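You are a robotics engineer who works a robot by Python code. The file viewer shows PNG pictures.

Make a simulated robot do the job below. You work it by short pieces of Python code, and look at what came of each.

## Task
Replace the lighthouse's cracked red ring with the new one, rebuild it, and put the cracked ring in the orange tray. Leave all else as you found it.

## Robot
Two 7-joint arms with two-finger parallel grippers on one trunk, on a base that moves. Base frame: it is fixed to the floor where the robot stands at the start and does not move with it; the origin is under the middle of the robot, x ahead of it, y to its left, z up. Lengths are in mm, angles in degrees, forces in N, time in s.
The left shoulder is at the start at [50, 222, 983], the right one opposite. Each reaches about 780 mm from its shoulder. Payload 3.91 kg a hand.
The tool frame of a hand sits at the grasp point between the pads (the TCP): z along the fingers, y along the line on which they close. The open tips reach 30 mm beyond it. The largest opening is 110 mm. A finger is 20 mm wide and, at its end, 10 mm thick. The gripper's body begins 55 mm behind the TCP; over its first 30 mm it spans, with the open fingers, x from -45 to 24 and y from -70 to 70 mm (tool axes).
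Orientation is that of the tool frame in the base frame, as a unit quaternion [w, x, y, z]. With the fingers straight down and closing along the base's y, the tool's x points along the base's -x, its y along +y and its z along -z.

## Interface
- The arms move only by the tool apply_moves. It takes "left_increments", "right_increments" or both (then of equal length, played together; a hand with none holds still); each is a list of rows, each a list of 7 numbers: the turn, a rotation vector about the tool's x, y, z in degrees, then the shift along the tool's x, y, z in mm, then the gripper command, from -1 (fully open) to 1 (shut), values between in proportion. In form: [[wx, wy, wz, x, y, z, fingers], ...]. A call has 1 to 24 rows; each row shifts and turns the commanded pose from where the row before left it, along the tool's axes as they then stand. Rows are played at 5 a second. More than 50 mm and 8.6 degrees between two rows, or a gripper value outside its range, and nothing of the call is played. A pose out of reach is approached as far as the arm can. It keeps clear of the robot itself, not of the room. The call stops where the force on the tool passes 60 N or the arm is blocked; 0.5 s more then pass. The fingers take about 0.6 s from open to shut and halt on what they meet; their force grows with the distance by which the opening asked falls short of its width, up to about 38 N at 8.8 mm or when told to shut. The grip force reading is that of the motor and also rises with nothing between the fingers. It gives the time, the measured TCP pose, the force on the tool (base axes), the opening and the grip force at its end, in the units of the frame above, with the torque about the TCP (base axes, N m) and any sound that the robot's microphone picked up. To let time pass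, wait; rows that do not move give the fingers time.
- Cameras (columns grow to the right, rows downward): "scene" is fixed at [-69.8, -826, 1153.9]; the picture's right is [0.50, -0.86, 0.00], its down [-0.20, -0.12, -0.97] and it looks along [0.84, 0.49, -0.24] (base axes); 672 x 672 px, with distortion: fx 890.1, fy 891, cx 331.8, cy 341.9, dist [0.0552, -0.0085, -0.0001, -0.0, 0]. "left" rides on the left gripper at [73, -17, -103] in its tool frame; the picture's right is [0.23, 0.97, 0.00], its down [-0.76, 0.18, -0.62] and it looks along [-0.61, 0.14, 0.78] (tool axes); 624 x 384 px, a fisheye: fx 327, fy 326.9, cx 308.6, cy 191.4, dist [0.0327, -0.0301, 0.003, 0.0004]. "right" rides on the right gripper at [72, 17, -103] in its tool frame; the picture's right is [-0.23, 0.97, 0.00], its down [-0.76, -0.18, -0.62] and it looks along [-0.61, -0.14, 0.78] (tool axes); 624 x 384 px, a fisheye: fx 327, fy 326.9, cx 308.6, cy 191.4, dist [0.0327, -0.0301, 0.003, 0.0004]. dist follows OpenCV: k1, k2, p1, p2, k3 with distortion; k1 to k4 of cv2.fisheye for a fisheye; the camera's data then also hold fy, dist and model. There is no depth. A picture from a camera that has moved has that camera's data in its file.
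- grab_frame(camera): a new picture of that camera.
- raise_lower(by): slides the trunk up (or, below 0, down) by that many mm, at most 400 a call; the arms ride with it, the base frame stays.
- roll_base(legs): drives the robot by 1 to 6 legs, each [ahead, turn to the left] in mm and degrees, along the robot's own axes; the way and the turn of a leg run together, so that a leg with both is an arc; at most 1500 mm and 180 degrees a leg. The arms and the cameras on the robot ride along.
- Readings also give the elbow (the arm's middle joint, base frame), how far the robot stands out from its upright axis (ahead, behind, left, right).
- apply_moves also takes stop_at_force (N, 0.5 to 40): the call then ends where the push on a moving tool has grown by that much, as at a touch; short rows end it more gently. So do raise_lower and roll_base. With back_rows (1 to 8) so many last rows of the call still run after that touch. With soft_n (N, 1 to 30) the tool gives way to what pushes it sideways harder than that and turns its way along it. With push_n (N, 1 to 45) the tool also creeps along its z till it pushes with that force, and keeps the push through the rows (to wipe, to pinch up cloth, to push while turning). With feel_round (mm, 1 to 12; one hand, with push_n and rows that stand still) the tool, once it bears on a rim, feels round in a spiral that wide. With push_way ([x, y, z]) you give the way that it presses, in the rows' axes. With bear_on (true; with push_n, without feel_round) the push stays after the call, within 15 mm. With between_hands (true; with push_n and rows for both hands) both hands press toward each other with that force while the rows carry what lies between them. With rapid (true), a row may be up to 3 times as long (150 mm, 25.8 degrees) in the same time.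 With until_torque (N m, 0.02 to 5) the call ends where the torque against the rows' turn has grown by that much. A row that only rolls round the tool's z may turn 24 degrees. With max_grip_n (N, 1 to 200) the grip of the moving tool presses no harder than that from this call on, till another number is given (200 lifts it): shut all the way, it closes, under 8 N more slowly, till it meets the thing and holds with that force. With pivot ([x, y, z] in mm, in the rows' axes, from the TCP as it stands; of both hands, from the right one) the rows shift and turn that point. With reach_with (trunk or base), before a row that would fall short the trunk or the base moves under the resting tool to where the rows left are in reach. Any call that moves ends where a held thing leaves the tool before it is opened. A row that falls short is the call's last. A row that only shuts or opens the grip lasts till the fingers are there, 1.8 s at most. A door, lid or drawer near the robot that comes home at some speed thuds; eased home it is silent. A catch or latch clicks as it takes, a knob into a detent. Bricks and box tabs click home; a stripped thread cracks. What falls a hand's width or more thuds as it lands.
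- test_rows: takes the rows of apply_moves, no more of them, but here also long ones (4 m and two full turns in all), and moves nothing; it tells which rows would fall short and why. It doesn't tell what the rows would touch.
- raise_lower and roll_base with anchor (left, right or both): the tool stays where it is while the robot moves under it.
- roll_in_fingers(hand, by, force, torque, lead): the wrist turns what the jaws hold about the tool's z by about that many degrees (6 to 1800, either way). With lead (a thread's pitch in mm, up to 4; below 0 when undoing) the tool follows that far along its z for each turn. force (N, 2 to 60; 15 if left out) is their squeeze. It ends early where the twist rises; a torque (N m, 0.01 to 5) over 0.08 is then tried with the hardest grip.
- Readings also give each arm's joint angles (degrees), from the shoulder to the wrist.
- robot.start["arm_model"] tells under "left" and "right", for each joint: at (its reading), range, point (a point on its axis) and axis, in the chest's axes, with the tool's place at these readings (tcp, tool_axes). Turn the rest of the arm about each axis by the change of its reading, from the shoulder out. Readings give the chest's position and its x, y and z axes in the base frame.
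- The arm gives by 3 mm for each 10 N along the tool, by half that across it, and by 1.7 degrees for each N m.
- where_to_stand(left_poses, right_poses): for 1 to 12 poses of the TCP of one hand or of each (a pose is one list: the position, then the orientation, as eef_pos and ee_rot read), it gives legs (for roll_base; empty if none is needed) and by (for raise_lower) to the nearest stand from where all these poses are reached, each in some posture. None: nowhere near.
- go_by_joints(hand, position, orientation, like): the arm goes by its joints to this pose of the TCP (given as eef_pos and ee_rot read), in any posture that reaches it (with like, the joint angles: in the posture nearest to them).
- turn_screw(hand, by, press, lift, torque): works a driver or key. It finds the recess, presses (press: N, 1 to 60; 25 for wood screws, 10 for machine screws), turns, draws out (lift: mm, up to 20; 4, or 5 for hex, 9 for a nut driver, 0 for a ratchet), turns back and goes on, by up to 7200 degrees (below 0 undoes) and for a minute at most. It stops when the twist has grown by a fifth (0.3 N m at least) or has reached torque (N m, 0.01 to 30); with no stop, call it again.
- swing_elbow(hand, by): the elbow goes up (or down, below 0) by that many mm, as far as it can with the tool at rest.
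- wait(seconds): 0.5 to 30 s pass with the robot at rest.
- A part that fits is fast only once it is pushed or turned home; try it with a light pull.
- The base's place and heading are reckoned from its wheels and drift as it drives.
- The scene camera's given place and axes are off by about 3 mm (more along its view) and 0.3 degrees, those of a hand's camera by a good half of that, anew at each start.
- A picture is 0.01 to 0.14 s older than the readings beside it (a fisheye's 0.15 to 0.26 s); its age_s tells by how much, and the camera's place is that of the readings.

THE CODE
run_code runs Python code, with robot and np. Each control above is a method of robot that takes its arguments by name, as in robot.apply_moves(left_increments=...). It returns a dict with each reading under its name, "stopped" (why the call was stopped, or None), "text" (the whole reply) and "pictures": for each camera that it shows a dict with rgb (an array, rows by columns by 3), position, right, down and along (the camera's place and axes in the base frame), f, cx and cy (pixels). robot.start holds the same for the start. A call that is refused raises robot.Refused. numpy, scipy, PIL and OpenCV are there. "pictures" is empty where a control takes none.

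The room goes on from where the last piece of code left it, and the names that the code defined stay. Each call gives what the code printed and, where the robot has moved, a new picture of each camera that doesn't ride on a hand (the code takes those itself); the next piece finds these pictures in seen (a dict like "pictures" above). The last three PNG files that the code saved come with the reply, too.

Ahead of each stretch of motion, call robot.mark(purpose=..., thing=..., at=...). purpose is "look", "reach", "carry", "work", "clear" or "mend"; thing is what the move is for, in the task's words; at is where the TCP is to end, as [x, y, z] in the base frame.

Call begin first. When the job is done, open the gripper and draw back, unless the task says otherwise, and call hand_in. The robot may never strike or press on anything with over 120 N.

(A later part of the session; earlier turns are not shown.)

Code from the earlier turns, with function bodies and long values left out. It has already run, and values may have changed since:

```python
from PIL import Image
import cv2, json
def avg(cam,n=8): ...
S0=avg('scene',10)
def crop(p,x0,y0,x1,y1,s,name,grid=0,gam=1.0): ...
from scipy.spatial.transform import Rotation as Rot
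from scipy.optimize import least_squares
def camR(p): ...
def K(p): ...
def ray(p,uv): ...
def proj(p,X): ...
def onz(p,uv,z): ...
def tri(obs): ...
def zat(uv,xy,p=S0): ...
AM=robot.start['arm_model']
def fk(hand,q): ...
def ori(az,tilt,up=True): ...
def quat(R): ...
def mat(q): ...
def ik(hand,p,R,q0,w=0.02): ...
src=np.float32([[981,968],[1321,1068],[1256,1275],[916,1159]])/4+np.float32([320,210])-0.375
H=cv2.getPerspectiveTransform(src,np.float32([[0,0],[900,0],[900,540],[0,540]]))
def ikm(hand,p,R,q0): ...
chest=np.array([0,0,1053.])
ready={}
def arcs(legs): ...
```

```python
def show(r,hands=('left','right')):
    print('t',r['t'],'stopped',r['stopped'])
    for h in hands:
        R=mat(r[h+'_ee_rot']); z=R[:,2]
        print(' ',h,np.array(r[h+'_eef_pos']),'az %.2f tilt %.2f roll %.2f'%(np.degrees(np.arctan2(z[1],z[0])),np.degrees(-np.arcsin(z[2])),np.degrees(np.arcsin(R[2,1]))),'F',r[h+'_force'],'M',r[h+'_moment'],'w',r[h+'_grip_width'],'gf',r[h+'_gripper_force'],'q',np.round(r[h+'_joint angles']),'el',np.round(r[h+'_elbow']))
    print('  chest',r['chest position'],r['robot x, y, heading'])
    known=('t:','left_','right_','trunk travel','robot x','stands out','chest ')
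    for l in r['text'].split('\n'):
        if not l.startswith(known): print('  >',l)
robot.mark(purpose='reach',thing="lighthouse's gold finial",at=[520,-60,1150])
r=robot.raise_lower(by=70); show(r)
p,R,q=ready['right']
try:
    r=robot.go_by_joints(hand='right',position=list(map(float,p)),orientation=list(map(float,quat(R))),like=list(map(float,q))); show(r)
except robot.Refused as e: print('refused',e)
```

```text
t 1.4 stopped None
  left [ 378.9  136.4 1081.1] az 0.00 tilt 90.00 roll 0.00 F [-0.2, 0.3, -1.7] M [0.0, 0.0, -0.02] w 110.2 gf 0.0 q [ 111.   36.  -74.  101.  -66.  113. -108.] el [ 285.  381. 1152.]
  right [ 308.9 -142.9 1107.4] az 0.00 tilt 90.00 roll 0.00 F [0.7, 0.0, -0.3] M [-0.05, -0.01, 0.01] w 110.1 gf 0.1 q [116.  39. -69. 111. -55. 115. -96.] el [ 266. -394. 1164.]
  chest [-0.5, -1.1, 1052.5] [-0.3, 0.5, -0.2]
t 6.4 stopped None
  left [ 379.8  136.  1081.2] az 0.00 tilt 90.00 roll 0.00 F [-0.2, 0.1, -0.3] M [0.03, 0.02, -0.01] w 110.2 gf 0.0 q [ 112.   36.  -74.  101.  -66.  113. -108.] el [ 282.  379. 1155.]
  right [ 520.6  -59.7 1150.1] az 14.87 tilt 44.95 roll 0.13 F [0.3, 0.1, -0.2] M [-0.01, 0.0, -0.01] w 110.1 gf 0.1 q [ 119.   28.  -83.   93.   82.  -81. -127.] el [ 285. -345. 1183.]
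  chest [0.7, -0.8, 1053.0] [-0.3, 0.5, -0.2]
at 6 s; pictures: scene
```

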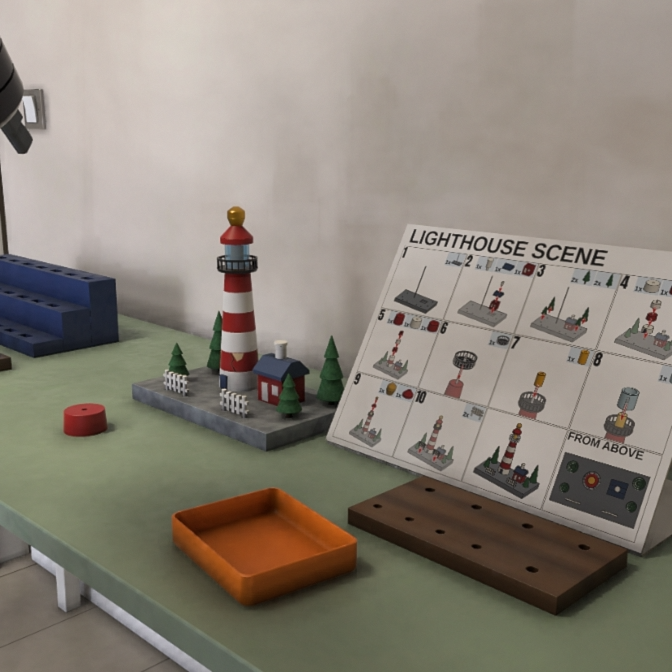

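```python
robot.mark(purpose='reach',thing="white ring above the cracked ring",at=[500,100,970])
p,R,q=ready['left']
try:
    r=robot.go_by_joints(hand='left',position=list(map(float,p)),orientation=list(map(float,quat(R))),like=list(map(float,q))); show(r)
except robot.Refused as e: print('refused',e)
L1=avg('left',4);R1=avg('right',4)
crop(L1,0,0,624,384,2,'a.png',50);crop(R1,0,0,624,384,2,'b.png',50)
```

```text
t 11.3 stopped None
  left [500.6  98.6 968.8] az 0.10 tilt 19.79 roll -0.09 F [0.0, 0.2, 0.4] M [0.01, -0.03, 0.0] w 110.2 gf 0.1 q [ 86.  38. -91. 127.  15. -89. -89.] el [ 298.  386. 1040.]
  right [ 520.6  -60.2 1150.3] az 14.93 tilt 44.96 roll 0.17 F [1.4, -1.1, -0.1] M [0.0, -0.03, 0.0] w 110.1 gf 0.1 q [ 119.   29.  -84.   94.   81.  -80. -126.] el [ 286. -347. 1189.]
  chest [-0.2, 0.4, 1057.6] [-0.3, 0.5, -0.2]
at 11 s; pictures: scene, a.png, b.png
```

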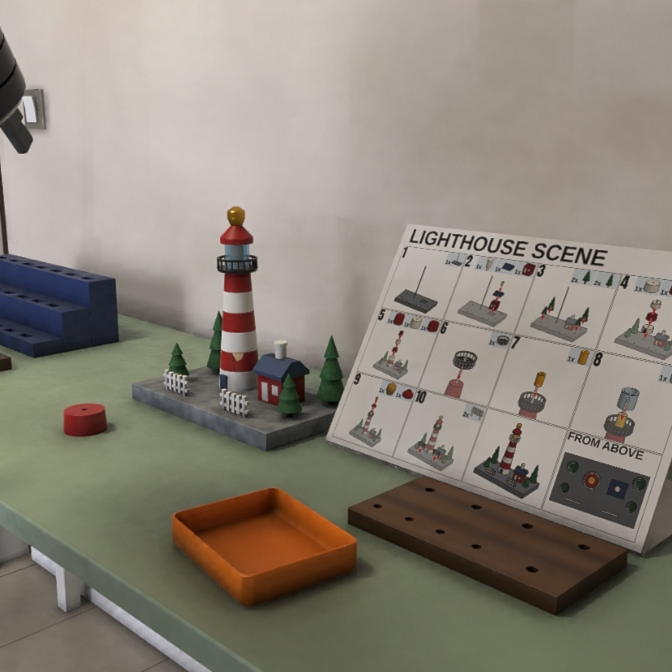

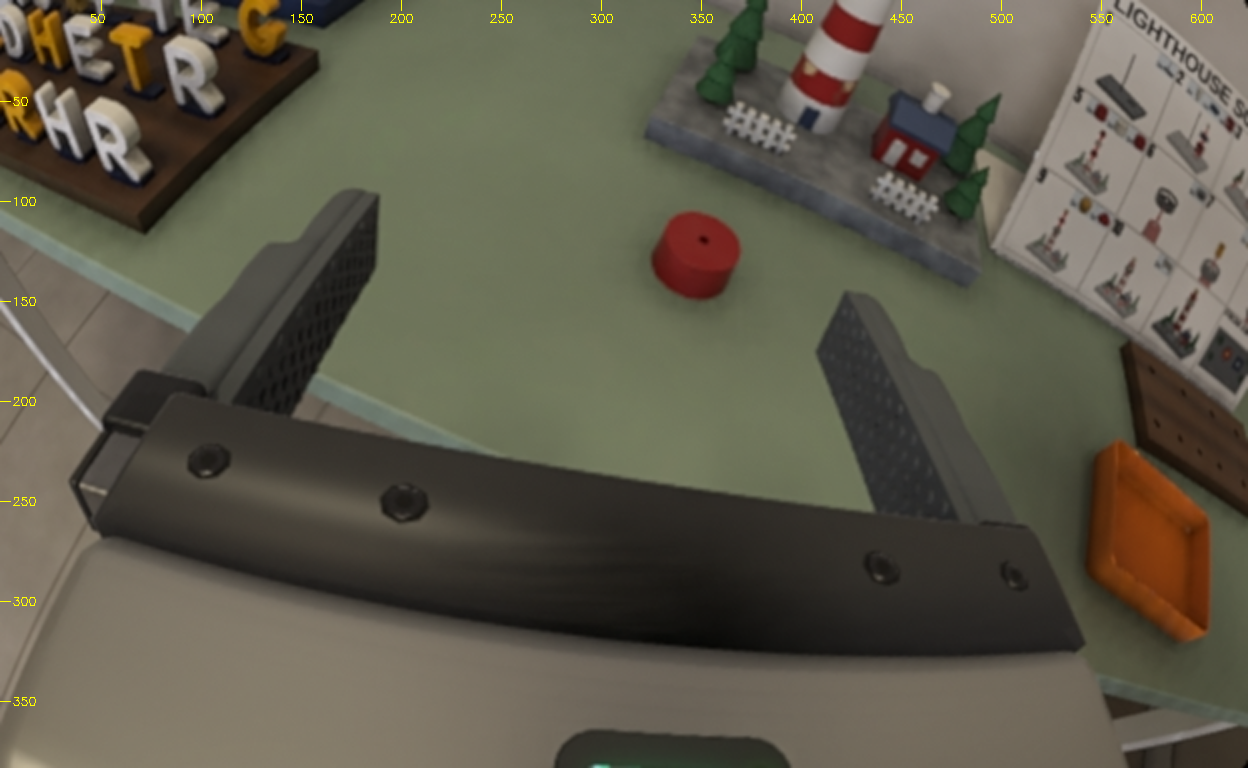

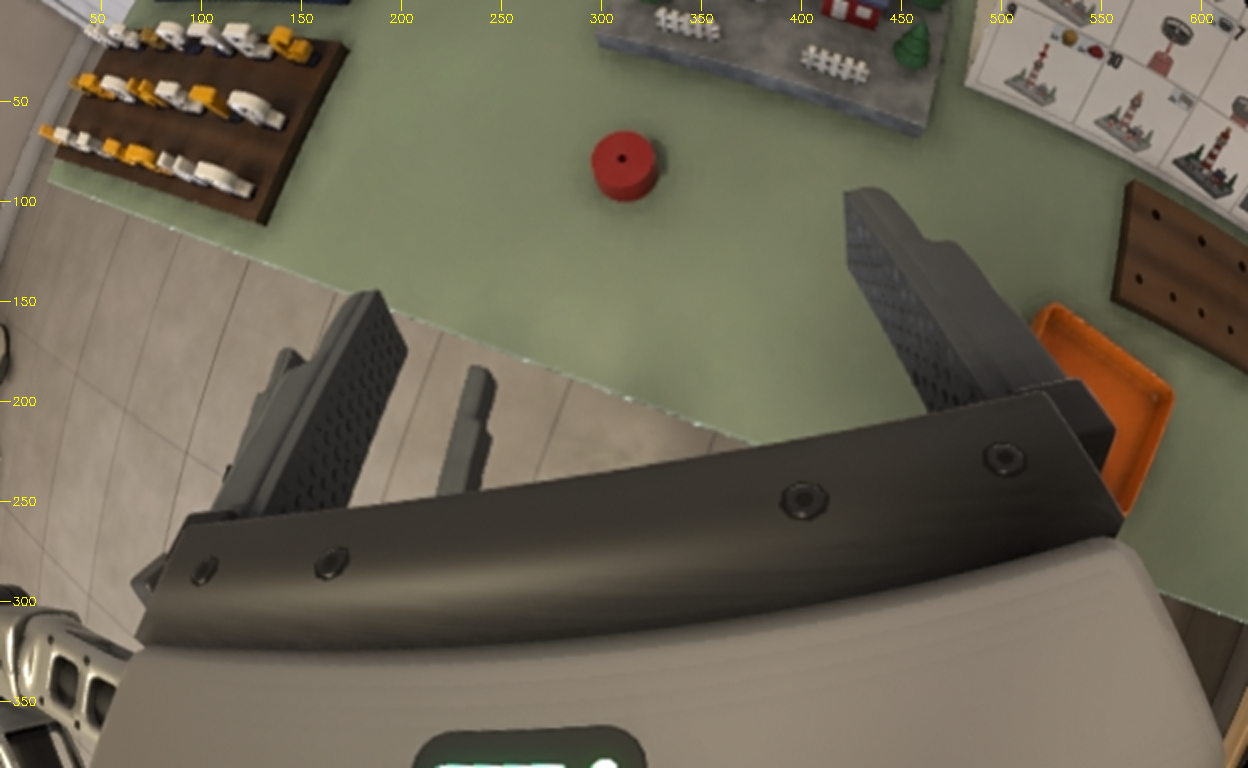

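```python
def darkspot(p,uv,rad=4,ch=0):
    x,y=int(round(uv[0])),int(round(uv[1])); im=p['rgb'][y-rad:y+rad+1,x-rad:x+rad+1,ch].astype(float)
    bg=np.median(np.r_[im[0],im[-1],im[:,0],im[:,-1]]); w=np.clip(bg-im-0.15*(bg-im.min()),0,None)
    yy,xx=np.mgrid[y-rad:y+rad+1,x-rad:x+rad+1]
    return np.array([(w*xx).sum(),(w*yy).sum()])/w.sum()
a=darkspot(S0,(84,408.6),3);b=darkspot(L1,(351,119.5));c=darkspot(R1,(310.5,79));print(a,b,c)
print('ring hole',tri([(S0,a),(L1,b),(R1,c)]))
print('corner FR top',tri([(S0,(265.5,433)),(L1,(486,134)),(R1,(461,61.5))]))
print('corner FL top',tri([(S0,(132,383.5)),(L1,(322.5,59)),(R1,(298,16))]))
print('corner FR bot',tri([(S0,(265.5,450)),(L1,(484,142.5)),(R1,(459,68.5))]))
print('chimney',tri([(S0,(280,341.5)),(L1,(470,45))]))
print('edge',onz(R1,[(85,113),(262,180),(348,212),(600,305)],765))
```

```text
[ 83.9 408.9] [351.5 119.5] [310.5  78.9]
ring hole (array([730.3,  19. , 787.7]), [array([-1.8,  2.4]), array([ 2.1, -1.2]), array([-0.7, -0.9])])
corner FR top (array([ 790.2, -228.6,  778.1]), [array([-1. ,  3.9]), array([ 3.7, -0.2]), array([-2.7, -2.2])])
corner FL top (array([864.5,  59.4, 779.3]), [array([-1.7,  4. ]), array([ 3.5, -1.9]), array([-2.1, -0.9])])
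corner FR bot (array([ 785.1, -231.8,  760.4]), [array([-0.9,  2.1]), array([2. , 0.5]), array([-1.3, -1.7])])
chimney (array([ 910.4, -172.1,  863.2]), [array([-0.8,  2.9]), array([ 1.1, -2. ])])
edge [[ 682.8  540.   765. ]
 [ 559.2   85.4  765. ]
 [ 520.1  -58.6  765. ]
 [ 383.8 -553.8  765. ]]
at 11 s; pictures: none, as the robot has not moved
```

```python
robot.mark(purpose='reach',thing="lighthouse",at=[772,15,969])
r=robot.roll_base(legs=[[137,30],[137,-45.1]]); show(r)
L2=avg('left',4);R2=avg('right',4)
crop(L2,0,0,624,384,2,'a.png',50);crop(R2,0,0,624,384,2,'b.png',50)
```

```text
t 15.6 stopped None
  left [766.9  21.6 969.6] az -14.74 tilt 19.88 roll -0.13 F [0.8, 0.4, 0.0] M [0.02, -0.01, 0.04] w 110.2 gf 0.1 q [ 86.  38. -91. 127.  15. -89. -89.] el [ 648.  351. 1041.]
  right [ 745.8 -138.7 1149.9] az -0.09 tilt 44.97 roll 0.15 F [0.1, -0.5, 0.3] M [-0.04, 0.0, 0.01] w 110.1 gf 0.1 q [ 119.   29.  -83.   94.   81.  -81. -126.] el [ 448. -357. 1190.]
  chest [258.3, 52.1, 1059.1] [262.9, 55.1, -15.1]
at 16 s; pictures: scene, a.png, b.png
```

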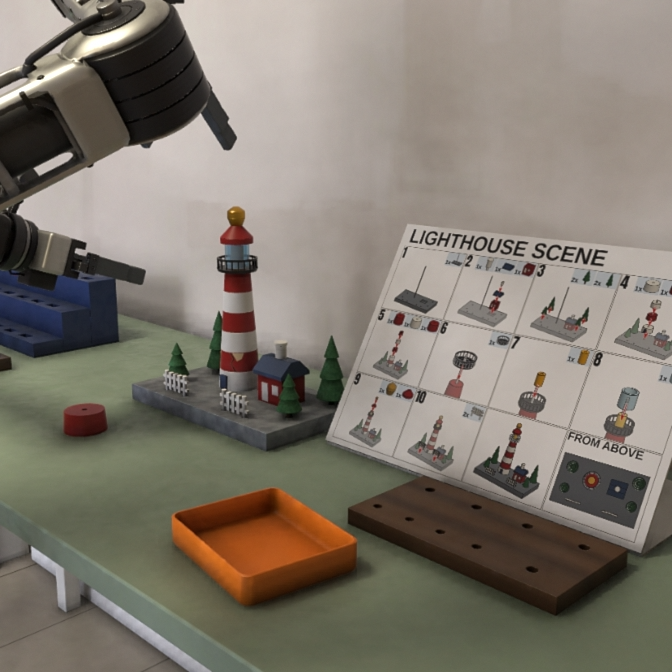

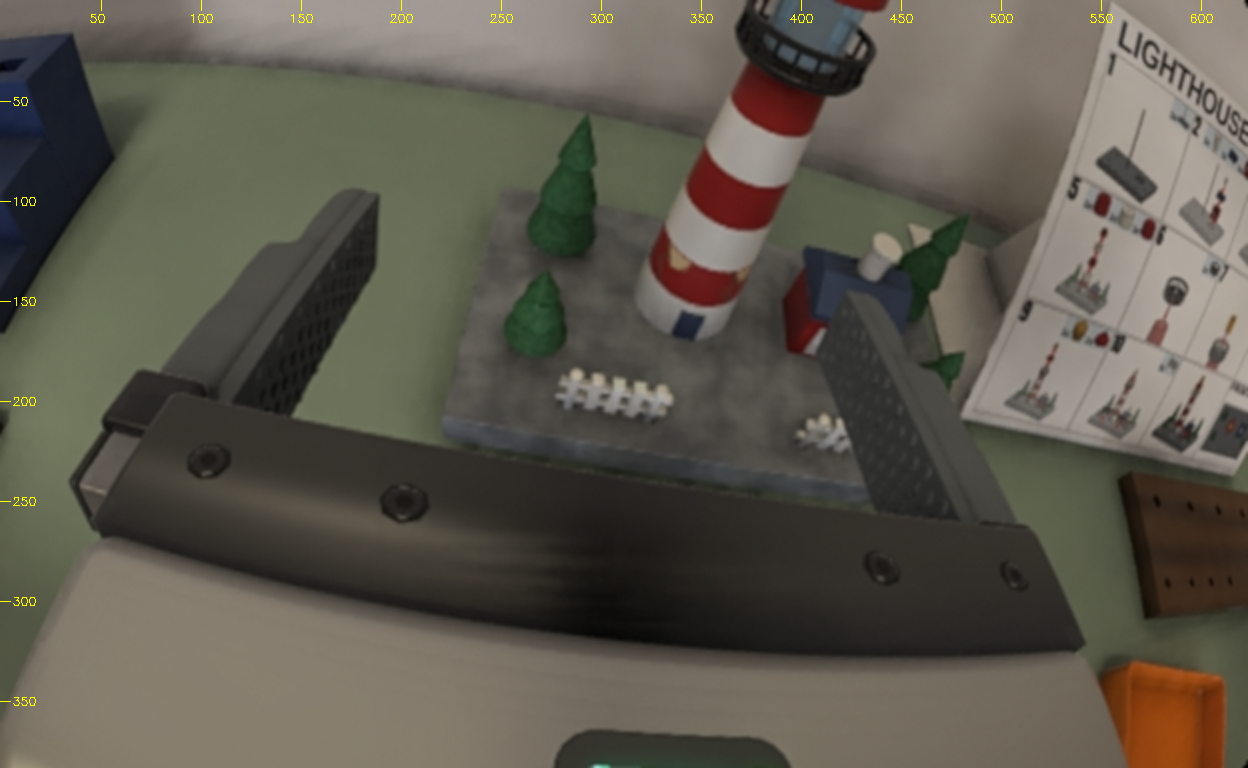

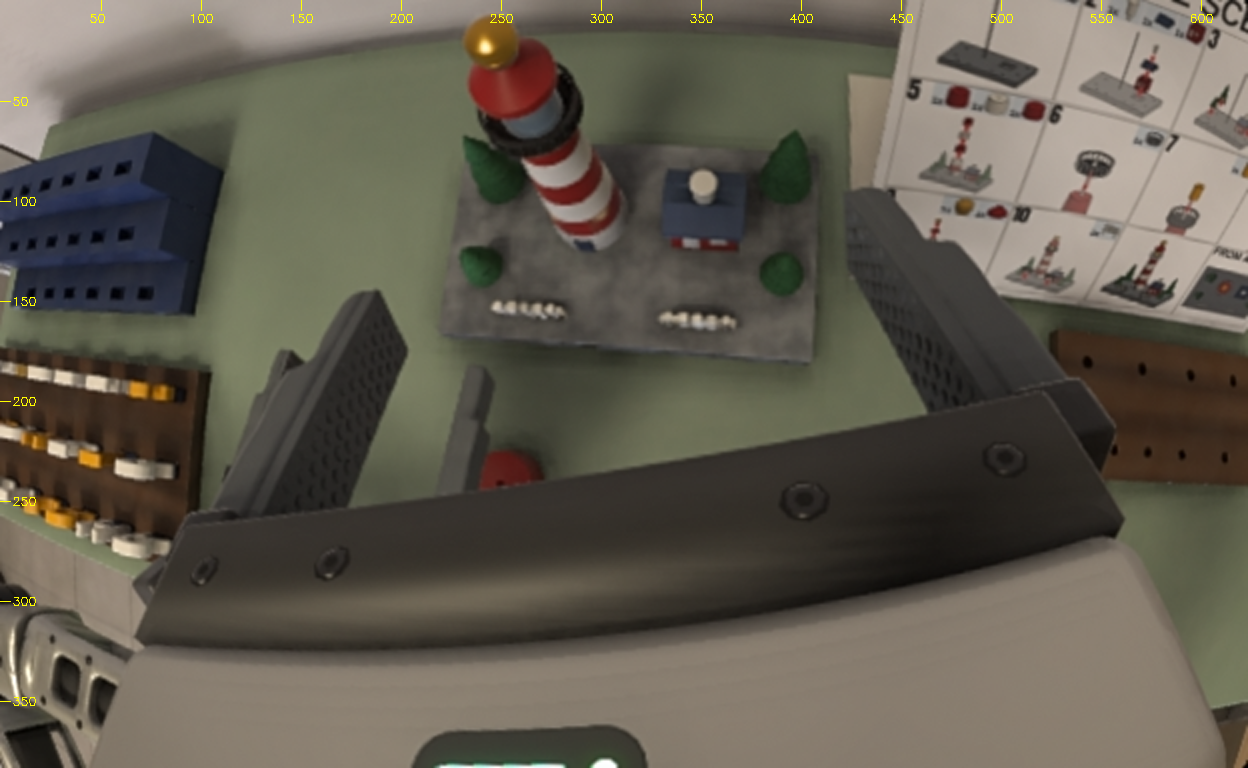

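```python
crop(L2,240,0,500,220,5,'a.png',10,0.8);crop(R2,210,0,420,190,6,'b.png',10,0.8)
for p in (L2,R2): print(p['position'],p['along'])
```

```text
[ 701.3   56.8 1073.8] [ 0.5 -0.3 -0.8]
[ 724.  -155.6 1272.7] [ 0.1  0.1 -1. ]
at 16 s; pictures: a.png, b.png
```

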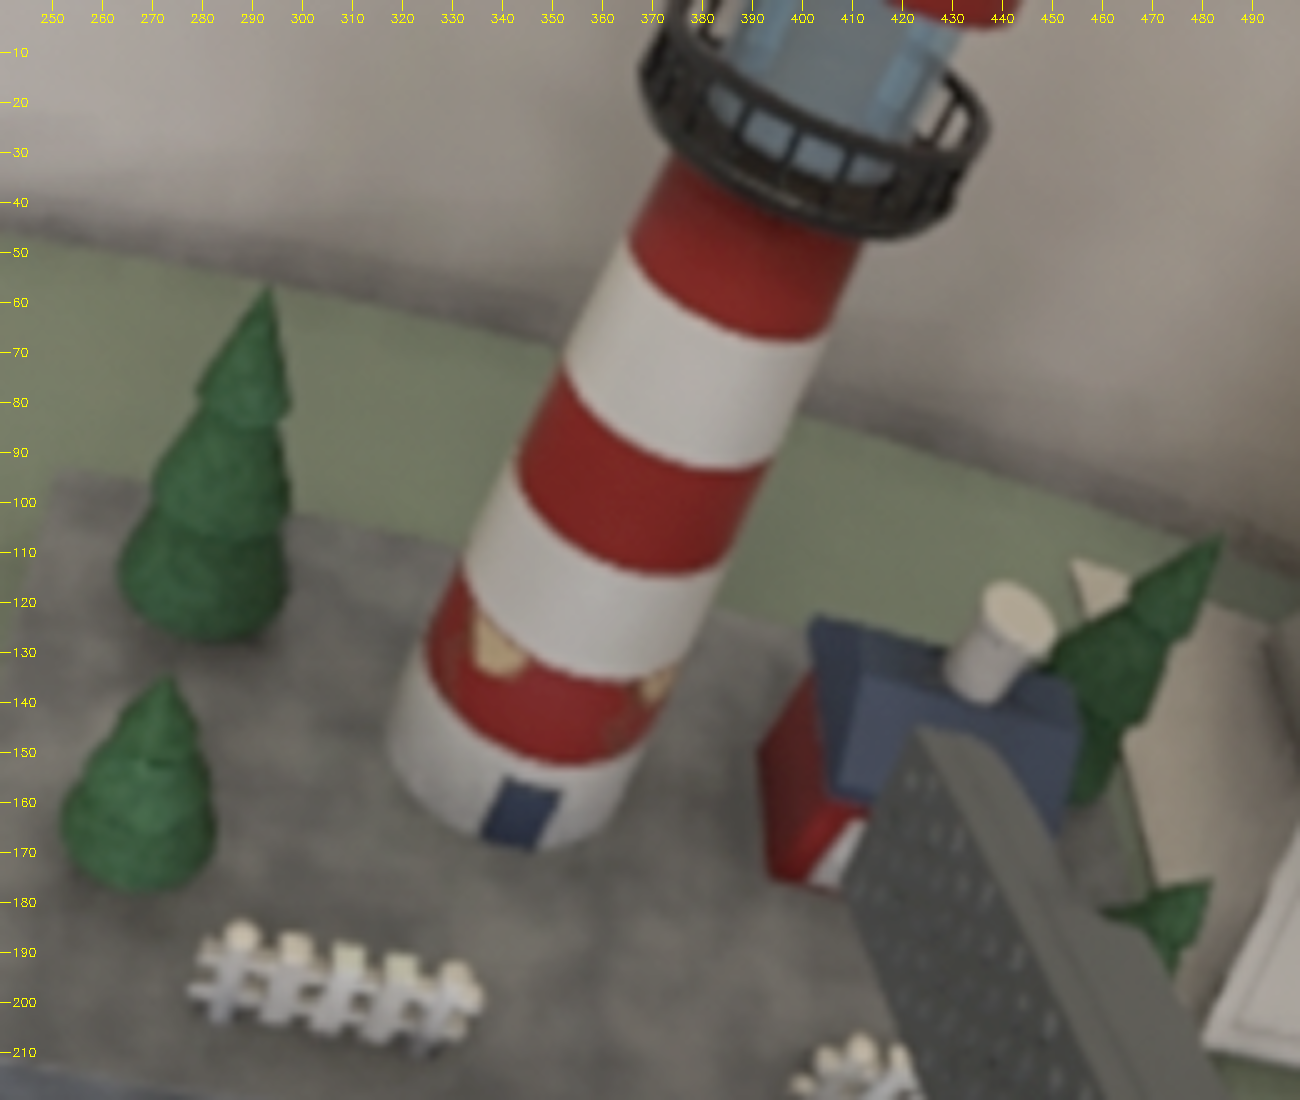

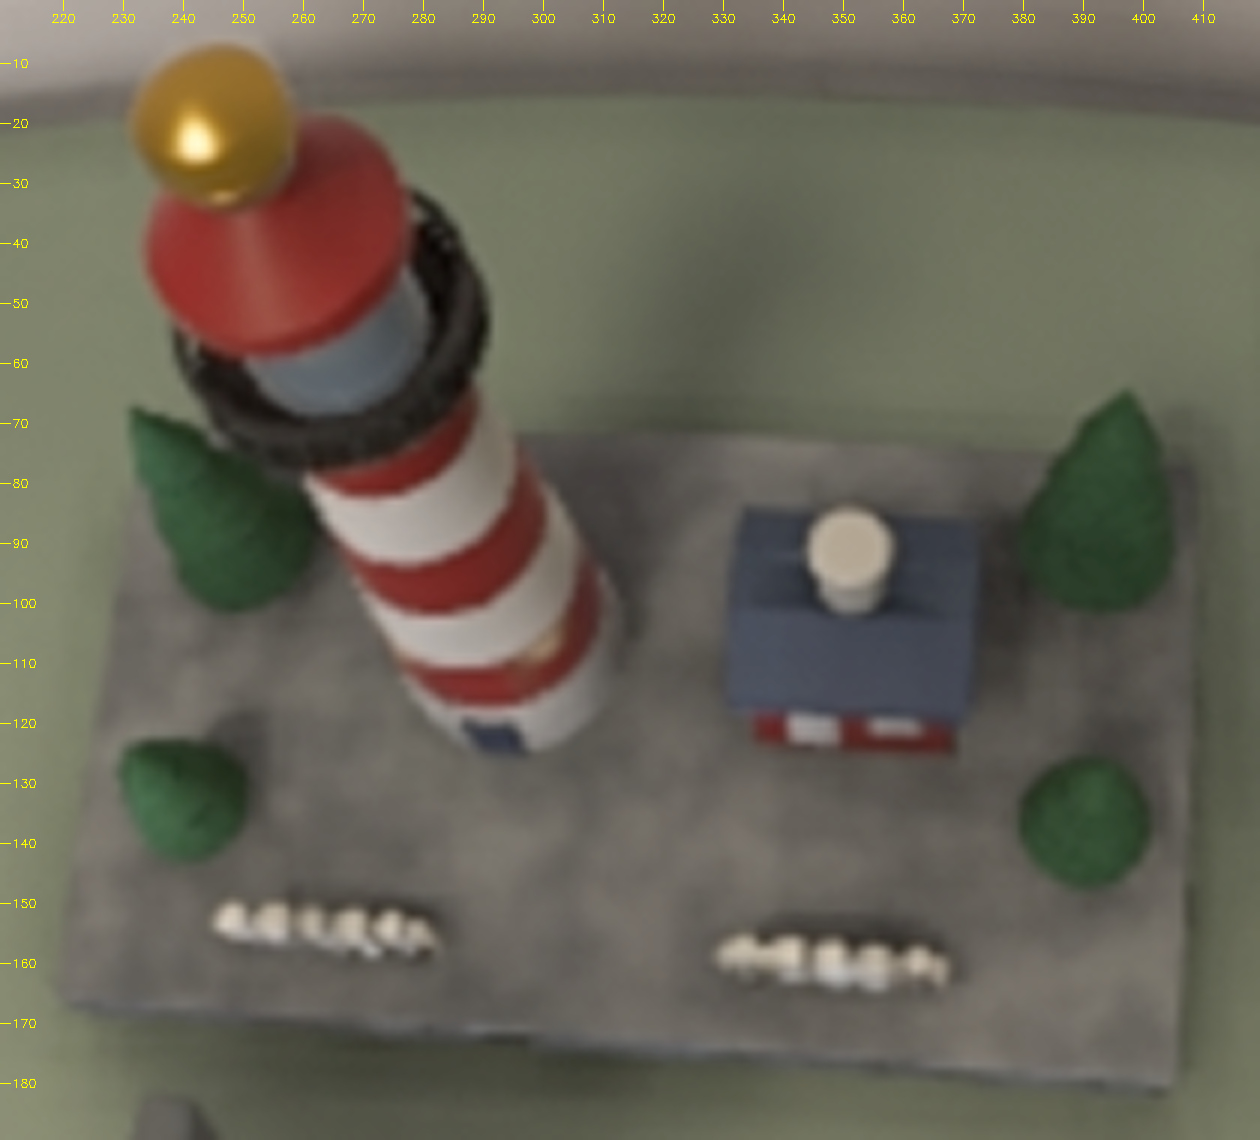

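```python
feat={'chim':[(280.2,341.6),(443.2,123),(351,90.7)],'treeBL':[(218.3,310),(293.3,56.5),(231.5,67.5)],'treeBR':[(331,335),(484,106.5),(397.3,64.5)],'treeFL':[(176,342),(273,134.5),(232,124.5)],'fenceL1':[(166,369.3),(287.8,186.3),(247.3,152)],'fenceL5':[(184.5,375.3),(330.8,194),(277.5,153.8)]}
for k,(s,l,rr) in feat.items():
    print(k,'LR',tri([(L2,l),(R2,rr)]),'\n    all',tri([(S0,s),(L2,l),(R2,rr)]))
print('fin',tri([(S0,(235.5,214.5)),(R2,(245,20.5))]))
# ring boundaries: subpixel red/white edge points
def redness(p):
    im=p['rgb'].astype(float); return im[...,1]/np.maximum(im[...,0],1)
from scipy.ndimage import map_coordinates
def samp(im,uv): return map_coordinates(im,[uv[:,1],uv[:,0]],order=1,mode='nearest')
def circ(c,z,r,a): return np.c_[c[0]+r*np.cos(a),c[1]+r*np.sin(a),np.full(len(a),z)]
def overlay(p,curves,box,s,name,gam=0.8):
    x0,y0,x1,y1=box; im=crop(p,x0,y0,x1,y1,s,name,10 if s>=4 else 50,gam).copy()
    for cv_ in curves:
        uv=proj(p,cv_).reshape(-1,2)
        for u in uv: cv2.circle(im,(int((u[0]-x0+.5)*s),int((u[1]-y0+.5)*s)),1,(0,255,255),-1)
    Image.fromarray(im).save(name)
```

```text
chim LR (array([ 897.4, -175.8,  866.9]), [array([-0.3, -0.6]), array([0.3, 0.4])]) 
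    all (array([ 898.9, -177.5,  867.7]), [array([-2.4,  1.8]), array([ 0.7, -2. ]), array([ 1.3, -1. ])])
treeBL LR (array([968.2, -19.1, 879.9]), [array([0.1, 0.1]), array([-0.1, -0. ])]) 
    all (array([969. , -20.6, 881.9]), [array([-2.4,  1.8]), array([ 1.7, -1.9]), array([ 0.3, -1.4])])
treeBR LR (array([ 917.2, -242.5,  880.9]), [array([-0.3, -0.5]), array([0.3, 0.4])]) 
    all (array([ 919.4, -244.9,  880.7]), [array([-2.3,  1.8]), array([ 0.2, -1.5]), array([ 1.6, -1.1])])
treeFL LR (array([898.4,   3.3, 839. ]), [array([0.4, 0.6]), array([-0.3, -0.3])]) 
    all (array([896.9,   1.7, 845.2]), [array([-2.2,  1.9]), array([ 3.1, -2.4]), array([-0.8, -0.8])])
fenceL1 LR (array([857.4,  -8.3, 814. ]), [array([-0.5, -0.9]), array([0.4, 0.5])]) 
    all (array([858.3,  -9.9, 816.2]), [array([-2.9,  1.2]), array([ 1.4, -3.1]), array([ 0.8, -0.6])])
fenceL5 LR (array([848.3, -52.2, 807.9]), [array([0.4, 0.7]), array([-0.3, -0.4])]) 
    all (array([847.3, -53. , 815.1]), [array([-2.4,  2.1]), array([ 3.4, -2.2]), array([-0.9, -1. ])])
fin (array([ 923. ,  -91.1, 1032.5]), [array([-2.4,  0.7]), array([ 2.2, -3. ])])
at 16 s; pictures: none, as the robot has not moved
```

```python
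def edge_pts(p,X,sig,half=4):
    # X: curve points (n,3); search along the image normal for the half-level of sig
    uv=proj(p,X); tg=np.gradient(uv,axis=0); tg/=np.linalg.norm(tg,axis=1)[:,None]; n=np.c_[-tg[:,1],tg[:,0]]
    s=np.arange(-half,half+.01,.25); out=[]
    for u,nn in zip(uv,n):
        if not(3<u[0]<p['rgb'].shape[1]-4 and 3<u[1]<p['rgb'].shape[0]-4): continue
        v=samp(sig,u+s[:,None]*nn); g=np.abs(np.gradient(cv2.GaussianBlur(v.reshape(-1,1),(1,0),0,sigmaY=2.5).ravel()))
        i=g.argmax()
        if i<2 or i>len(s)-3: continue
        w=np.clip(g-0.6*g[i],0,None); w[np.abs(s-s[i])>1.6]=0
        out.append(u+nn*(w*s).sum()/w.sum())
    return np.array(out).reshape(-1,2)
def circ_res(p,pts,c,z,r):
    X=onz(p,pts,z).reshape(-1,3); a=np.arctan2(X[:,1]-c[1],X[:,0]-c[0])
    u0=proj(p,circ(c,z,r,a)).reshape(-1,2);u1=proj(p,circ(c,z,r,a+1e-3)).reshape(-1,2); t=u1-u0;t/=np.linalg.norm(t,axis=1)[:,None]
    return (pts-u0)[:,0]*-t[:,1]+(pts-u0)[:,1]*t[:,0]
def fit_tower(pics,x0,ks=(1,2,3,4,5),fix=None,span=65,halfs=(4,3,2)):
    x=np.array(x0,float)  # cx,cy,z0,h,r0,dr
    for half in halfs:
        obs=[]
        for p in pics:
            a0=np.arctan2(p['position'][1]-x[1],p['position'][0]-x[0]); a=a0+np.radians(np.linspace(-span,span,25))
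            sig=p['rgb'][...,1].astype(float)
            for k in (p.get('ks') or ks):
                e=edge_pts(p,circ(x[:2],x[2]+k*x[3],x[4]-k*x[5],a),sig,half)
                if len(e)>2: obs.append((p,k,e))
        def f(y):
            o=np.concatenate([circ_res(p,e,y[:2],y[2]+k*y[3],y[4]-k*y[5]) for p,k,e in obs])
            if fix: o=np.r_[o,[(y[i]-v)*50 for i,v in fix.items()]]
            return o
        s=least_squares(f,x,loss='soft_l1',f_scale=0.3); x=s.x
    return x,np.sqrt(np.mean(s.fun**2)),len(s.fun)
np.set_printoptions(precision=2,suppress=True)
x,e,n=fit_tower([L2,R2],[925,-86,783,28,30,2]);print(x,e,n)
a=np.linspace(0,2*np.pi,60)
cur=[circ(x[:2],x[2]+k*x[3],x[4]-k*x[5],a) for k in range(7)]
overlay(L2,cur,(290,0,450,190),5,'a.png');overlay(R2,cur,(220,0,330,140),6,'b.png')
xs,e,n=fit_tower([S0],[940,-82,785,28,30,2],fix={3:28});print(xs,e,n)
```

```text
[923.3  -87.91 783.1   28.37  28.28   1.74] 0.2929480490080665 250
[939.67 -83.3  785.43  28.    31.76   2.46] 0.26829641317454417 126
at 16 s; pictures: a.png, b.png
```

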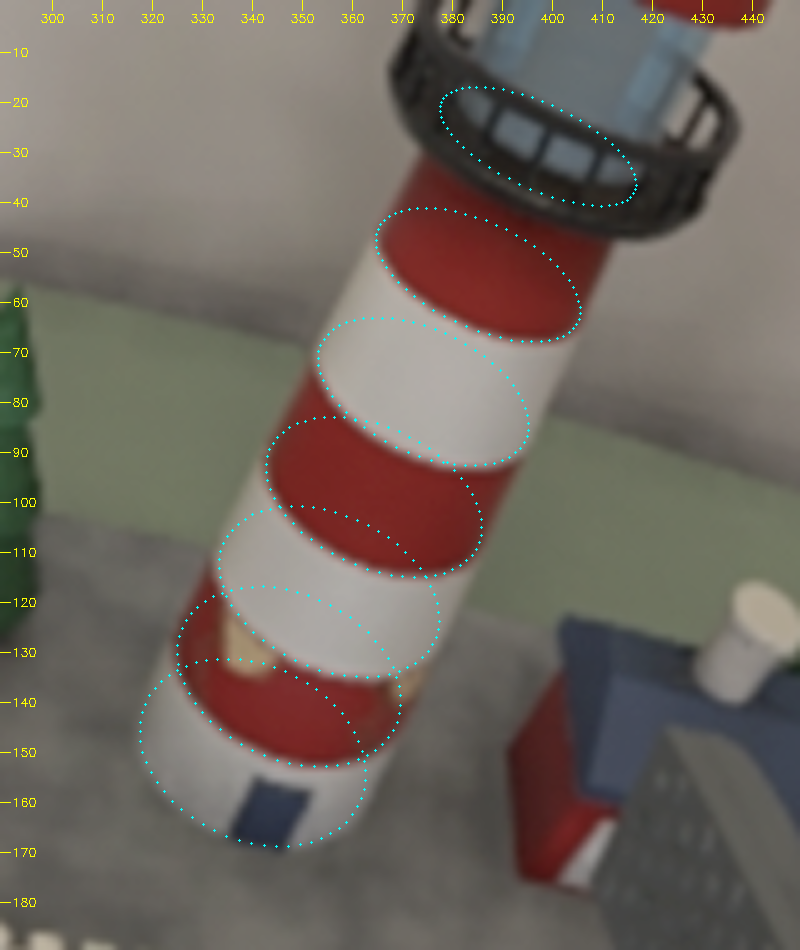

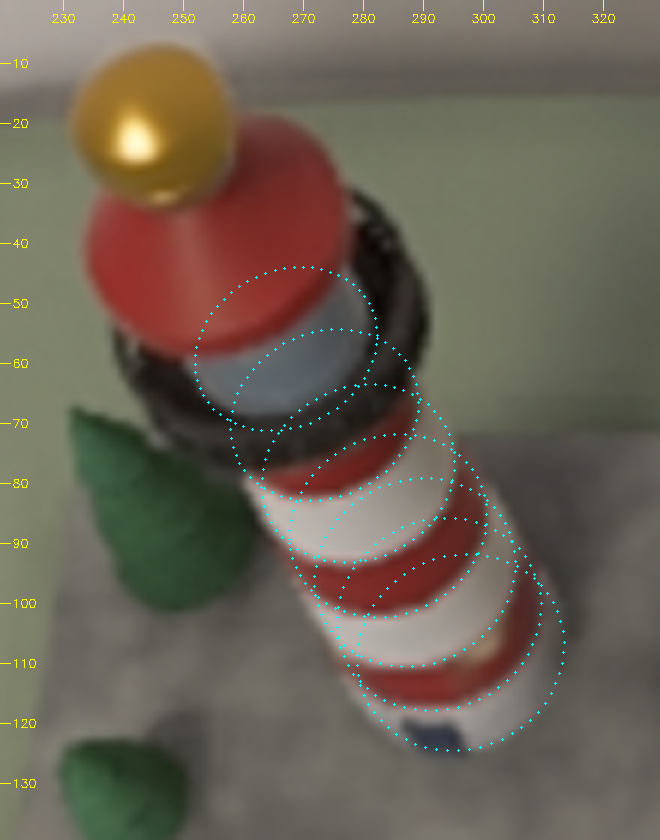

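```python
from scipy.spatial.transform import Slerp
from scipy.interpolate import PchipInterpolator
last=r
GR={'left':-1.,'right':-1.}
def g_of(w): return float(np.clip(1-2*w/110,-1,1))
def pose(h,r=None):
    r=r or last; return np.array(r[h+'_eef_pos'],float),mat(r[h+'_ee_rot'])
def path(h,wps,n,start=None,ease=True,grip=None,gspan=(0,1)):
    p0,R0=start or pose(h)
    Ps=[p0]+[np.array(w[0],float) for w in wps]; Rs=[R0]
    for w in wps: Rs.append(Rs[-1] if w[1] is None else w[1])
    d=[0]
    for i in range(1,len(Ps)): d.append(d[-1]+max(np.linalg.norm(Ps[i]-Ps[i-1]),5*np.degrees(Rot.from_matrix(Rs[i-1].T@Rs[i]).magnitude()),1e-6))
    d=np.array(d)/d[-1]
    t=np.linspace(0,1,n+1)
    if ease: t=0.75*(0.5-0.5*np.cos(np.pi*t))+0.25*t
    t=np.clip(t,0,1)
    PP=PchipInterpolator(d,np.array(Ps))(t); RR=Slerp(d,Rot.from_matrix(np.array(Rs)))(t).as_matrix()
    g0=GR[h]; g1=g0 if grip is None else grip
    rows=[]
    for i in range(1,n+1):
        f=np.clip((i/n-gspan[0])/(gspan[1]-gspan[0]),0,1)
        rows.append([*np.degrees(Rot.from_matrix(RR[i-1].T@RR[i]).as_rotvec()),*(RR[i-1].T@(PP[i]-PP[i-1])),g0+(g1-g0)*f])
    return [[float(v) for v in x] for x in rows]
def still(h,n,g=None): return [[0.]*6+[float(GR[h] if g is None else g)] for _ in range(n)]
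LOG=[]
def go(left=None,right=None,quiet=False,**kw):
    global last
    a={}
    if left is not None and right is not None:
        n=max(len(left),len(right)); left=left+[[0.]*6+[left[-1][6]]]*(n-len(left)); right=right+[[0.]*6+[right[-1][6]]]*(n-len(right))
    if left is not None: a['left_increments']=left
    if right is not None: a['right_increments']=right
    r=robot.apply_moves(**a,**kw); last=r; LOG.append(r)
    if left is not None: GR['left']=left[-1][6]
    if right is not None: GR['right']=right[-1][6]
    if not quiet: show(r)
    return r
def test(left=None,right=None):
    a={}
    if left is not None: a['left_increments']=left
    if right is not None: a['right_increments']=right
    print(robot.test_rows(**a)['text'])
T=np.array([924,-88.]); Z0=783
RL=ori(-15,20); RF=ori(0,45)
pl=np.r_[T,Z0+70.5]-80*RL[:,2]; pr=np.r_[T,1030]-70*RF[:,2]
print(pl,pr)
l=path('left',[(pl,RL)],9,grip=g_of(78)); rr=path('right',[(pr,RF)],9,grip=g_of(50))
test(l,rr)
robot.mark(purpose='reach',thing="gold finial and the white ring above the cracked ring",at=list(pr))
go(l,rr)
L3=avg('left',4);R3=avg('right',4)
crop(L3,0,0,624,384,2,'a.png',50);crop(R3,0,0,624,384,2,'b.png',50)
```

```text
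[851.39 -68.54 880.86] [ 874.5  -88.  1079.5]
every row is in reach
t 17.8 stopped None
  left [851.8 -70.1 882. ] az -14.95 tilt 20.27 roll 0.11 F [0.2, 0.2, -0.3] M [0.0, 0.01, 0.02] w 78.2 gf 0.0 q [ 78.  19. -96.  92.   6. -72. -87.] el [656. 258. 998.]
  right [ 874.9  -88.7 1078.1] az 0.12 tilt 45.18 roll 0.09 F [-0.3, 0.2, 0.0] M [0.0, 0.01, 0.04] w 49.9 gf 0.1 q [ 108.    7.  -88.   62.   73.  -69. -135.] el [ 520. -264. 1148.]
  chest [258.5, 52.0, 1059.1] [263.1, 55.1, -15.1]
  > left joints allow a turn about the tool's z of: [130.0, -240.0]
  > right joints allow a turn about the tool's z of: [340.0, -30.0]
at 18 s; pictures: scene, a.png, b.png
```

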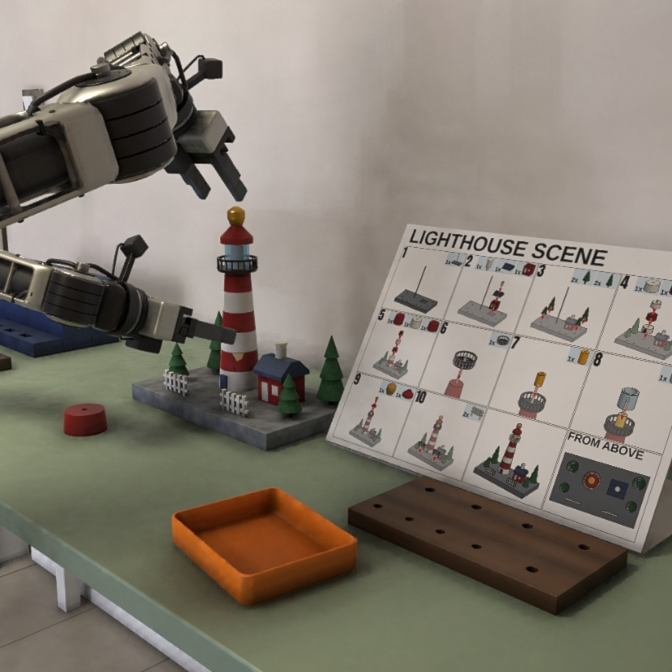

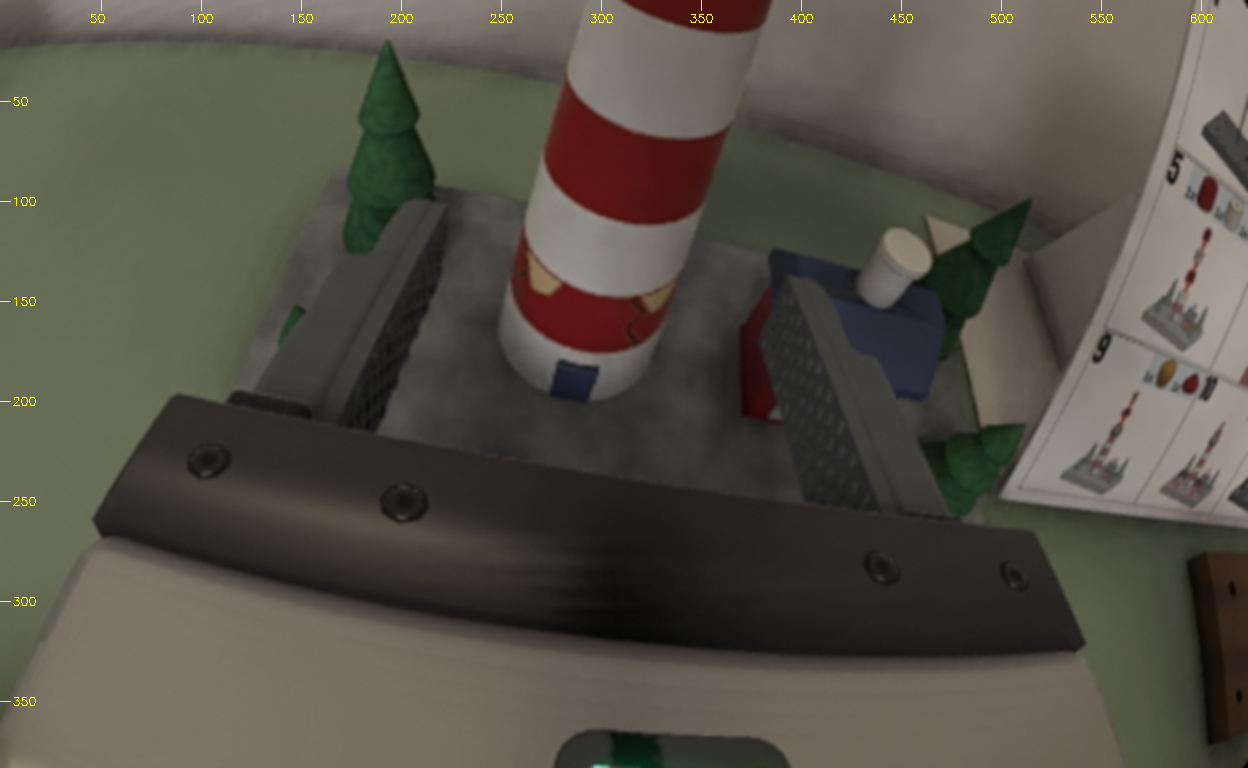

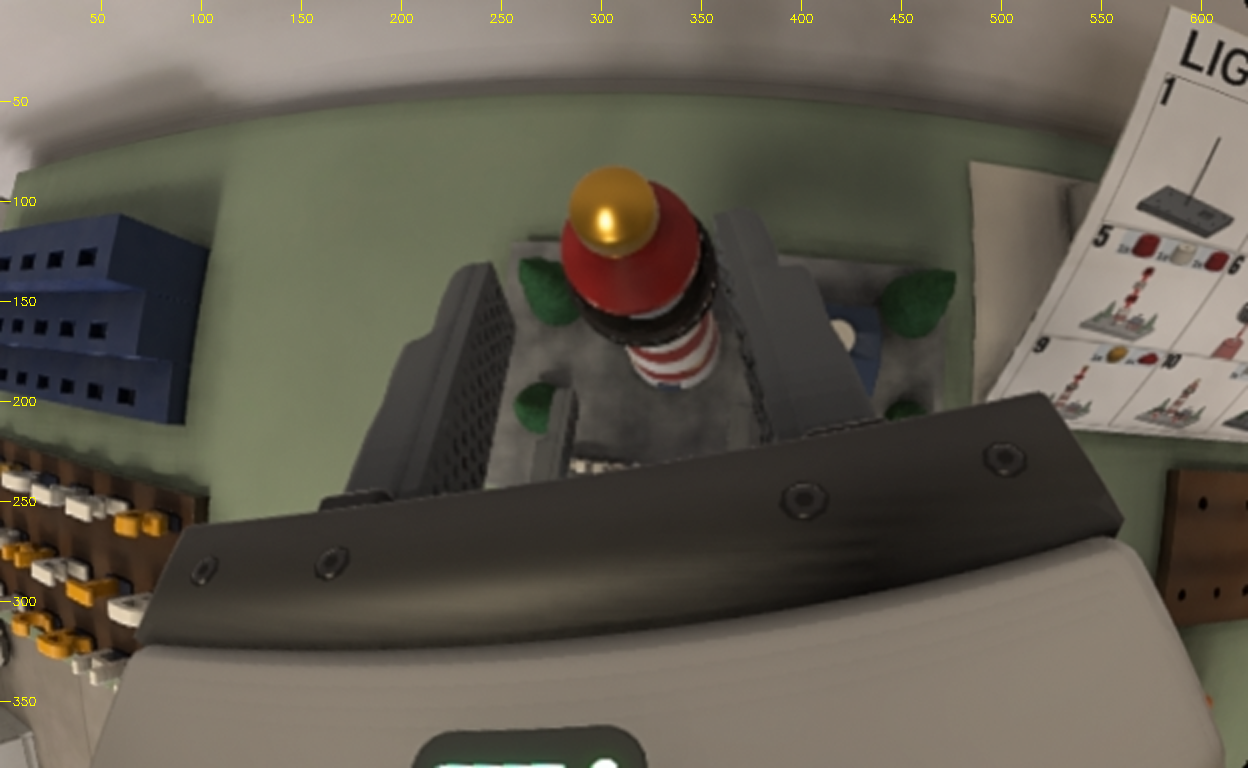

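```python
r3=last
def tool_pts(h,pts,r=None):
    p,R=pose(h,r); return p+np.array(pts,float)@R.T
def finger_curves(h,w,r=None):
    cs=[]
    for sy in (-1,1):
        pts=[[x,sy*w/2,30] for x in np.linspace(-10,10,11)]+[[sx*10,sy*w/2,z] for sx in (-1,1) for z in np.linspace(-20,30,26)]+[[10,sy*(w/2+t),30] for t in np.linspace(0,10,6)]
        cs.append(tool_pts(h,pts,r))
    return cs
x,e,n=fit_tower([L3],[924,-88,783,28,30,2],fix={3:28});print('L3',x,e,n)
x,e,n=fit_tower([L3],[924,-88,783,28,30,2],fix={4:30,5:2});print('L3',x,e,n)
x,e,n=fit_tower([L2,L3],[924,-88,783,28,30,2]);print('L2L3',x,e,n)
cur=[circ(x[:2],x[2]+k*x[3],x[4]-k*x[5],a) for k in range(7)]
overlay(L3,cur+finger_curves('left',78.2),(160,0,460,260),4,'a.png',0.6)
overlay(R3,finger_curves('right',49.9),(200,70,420,250),6,'b.png',0.6)
print(tri([(R2,(245,20.5)),(R3,(306.3,104.7))]))
S3=avg('scene',6);crop(S3,40,40,300,400,4,'c.png',20,0.7)
```

```text
L3 [922.35 -88.88 783.6   28.    29.32   1.87] 0.23629764189947264 118
L3 [924.18 -89.6  781.26  28.27  30.     2.  ] 0.24671972201230313 120
L2L3 [922.45 -88.88 784.76  27.77  29.93   2.01] 0.5335961645880724 242
(array([ 926.24,  -85.73, 1024.64]), [array([-0.7,  0.5]), array([ 1.2, -0.8])])
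at 18 s; pictures: a.png, b.png, c.png
```

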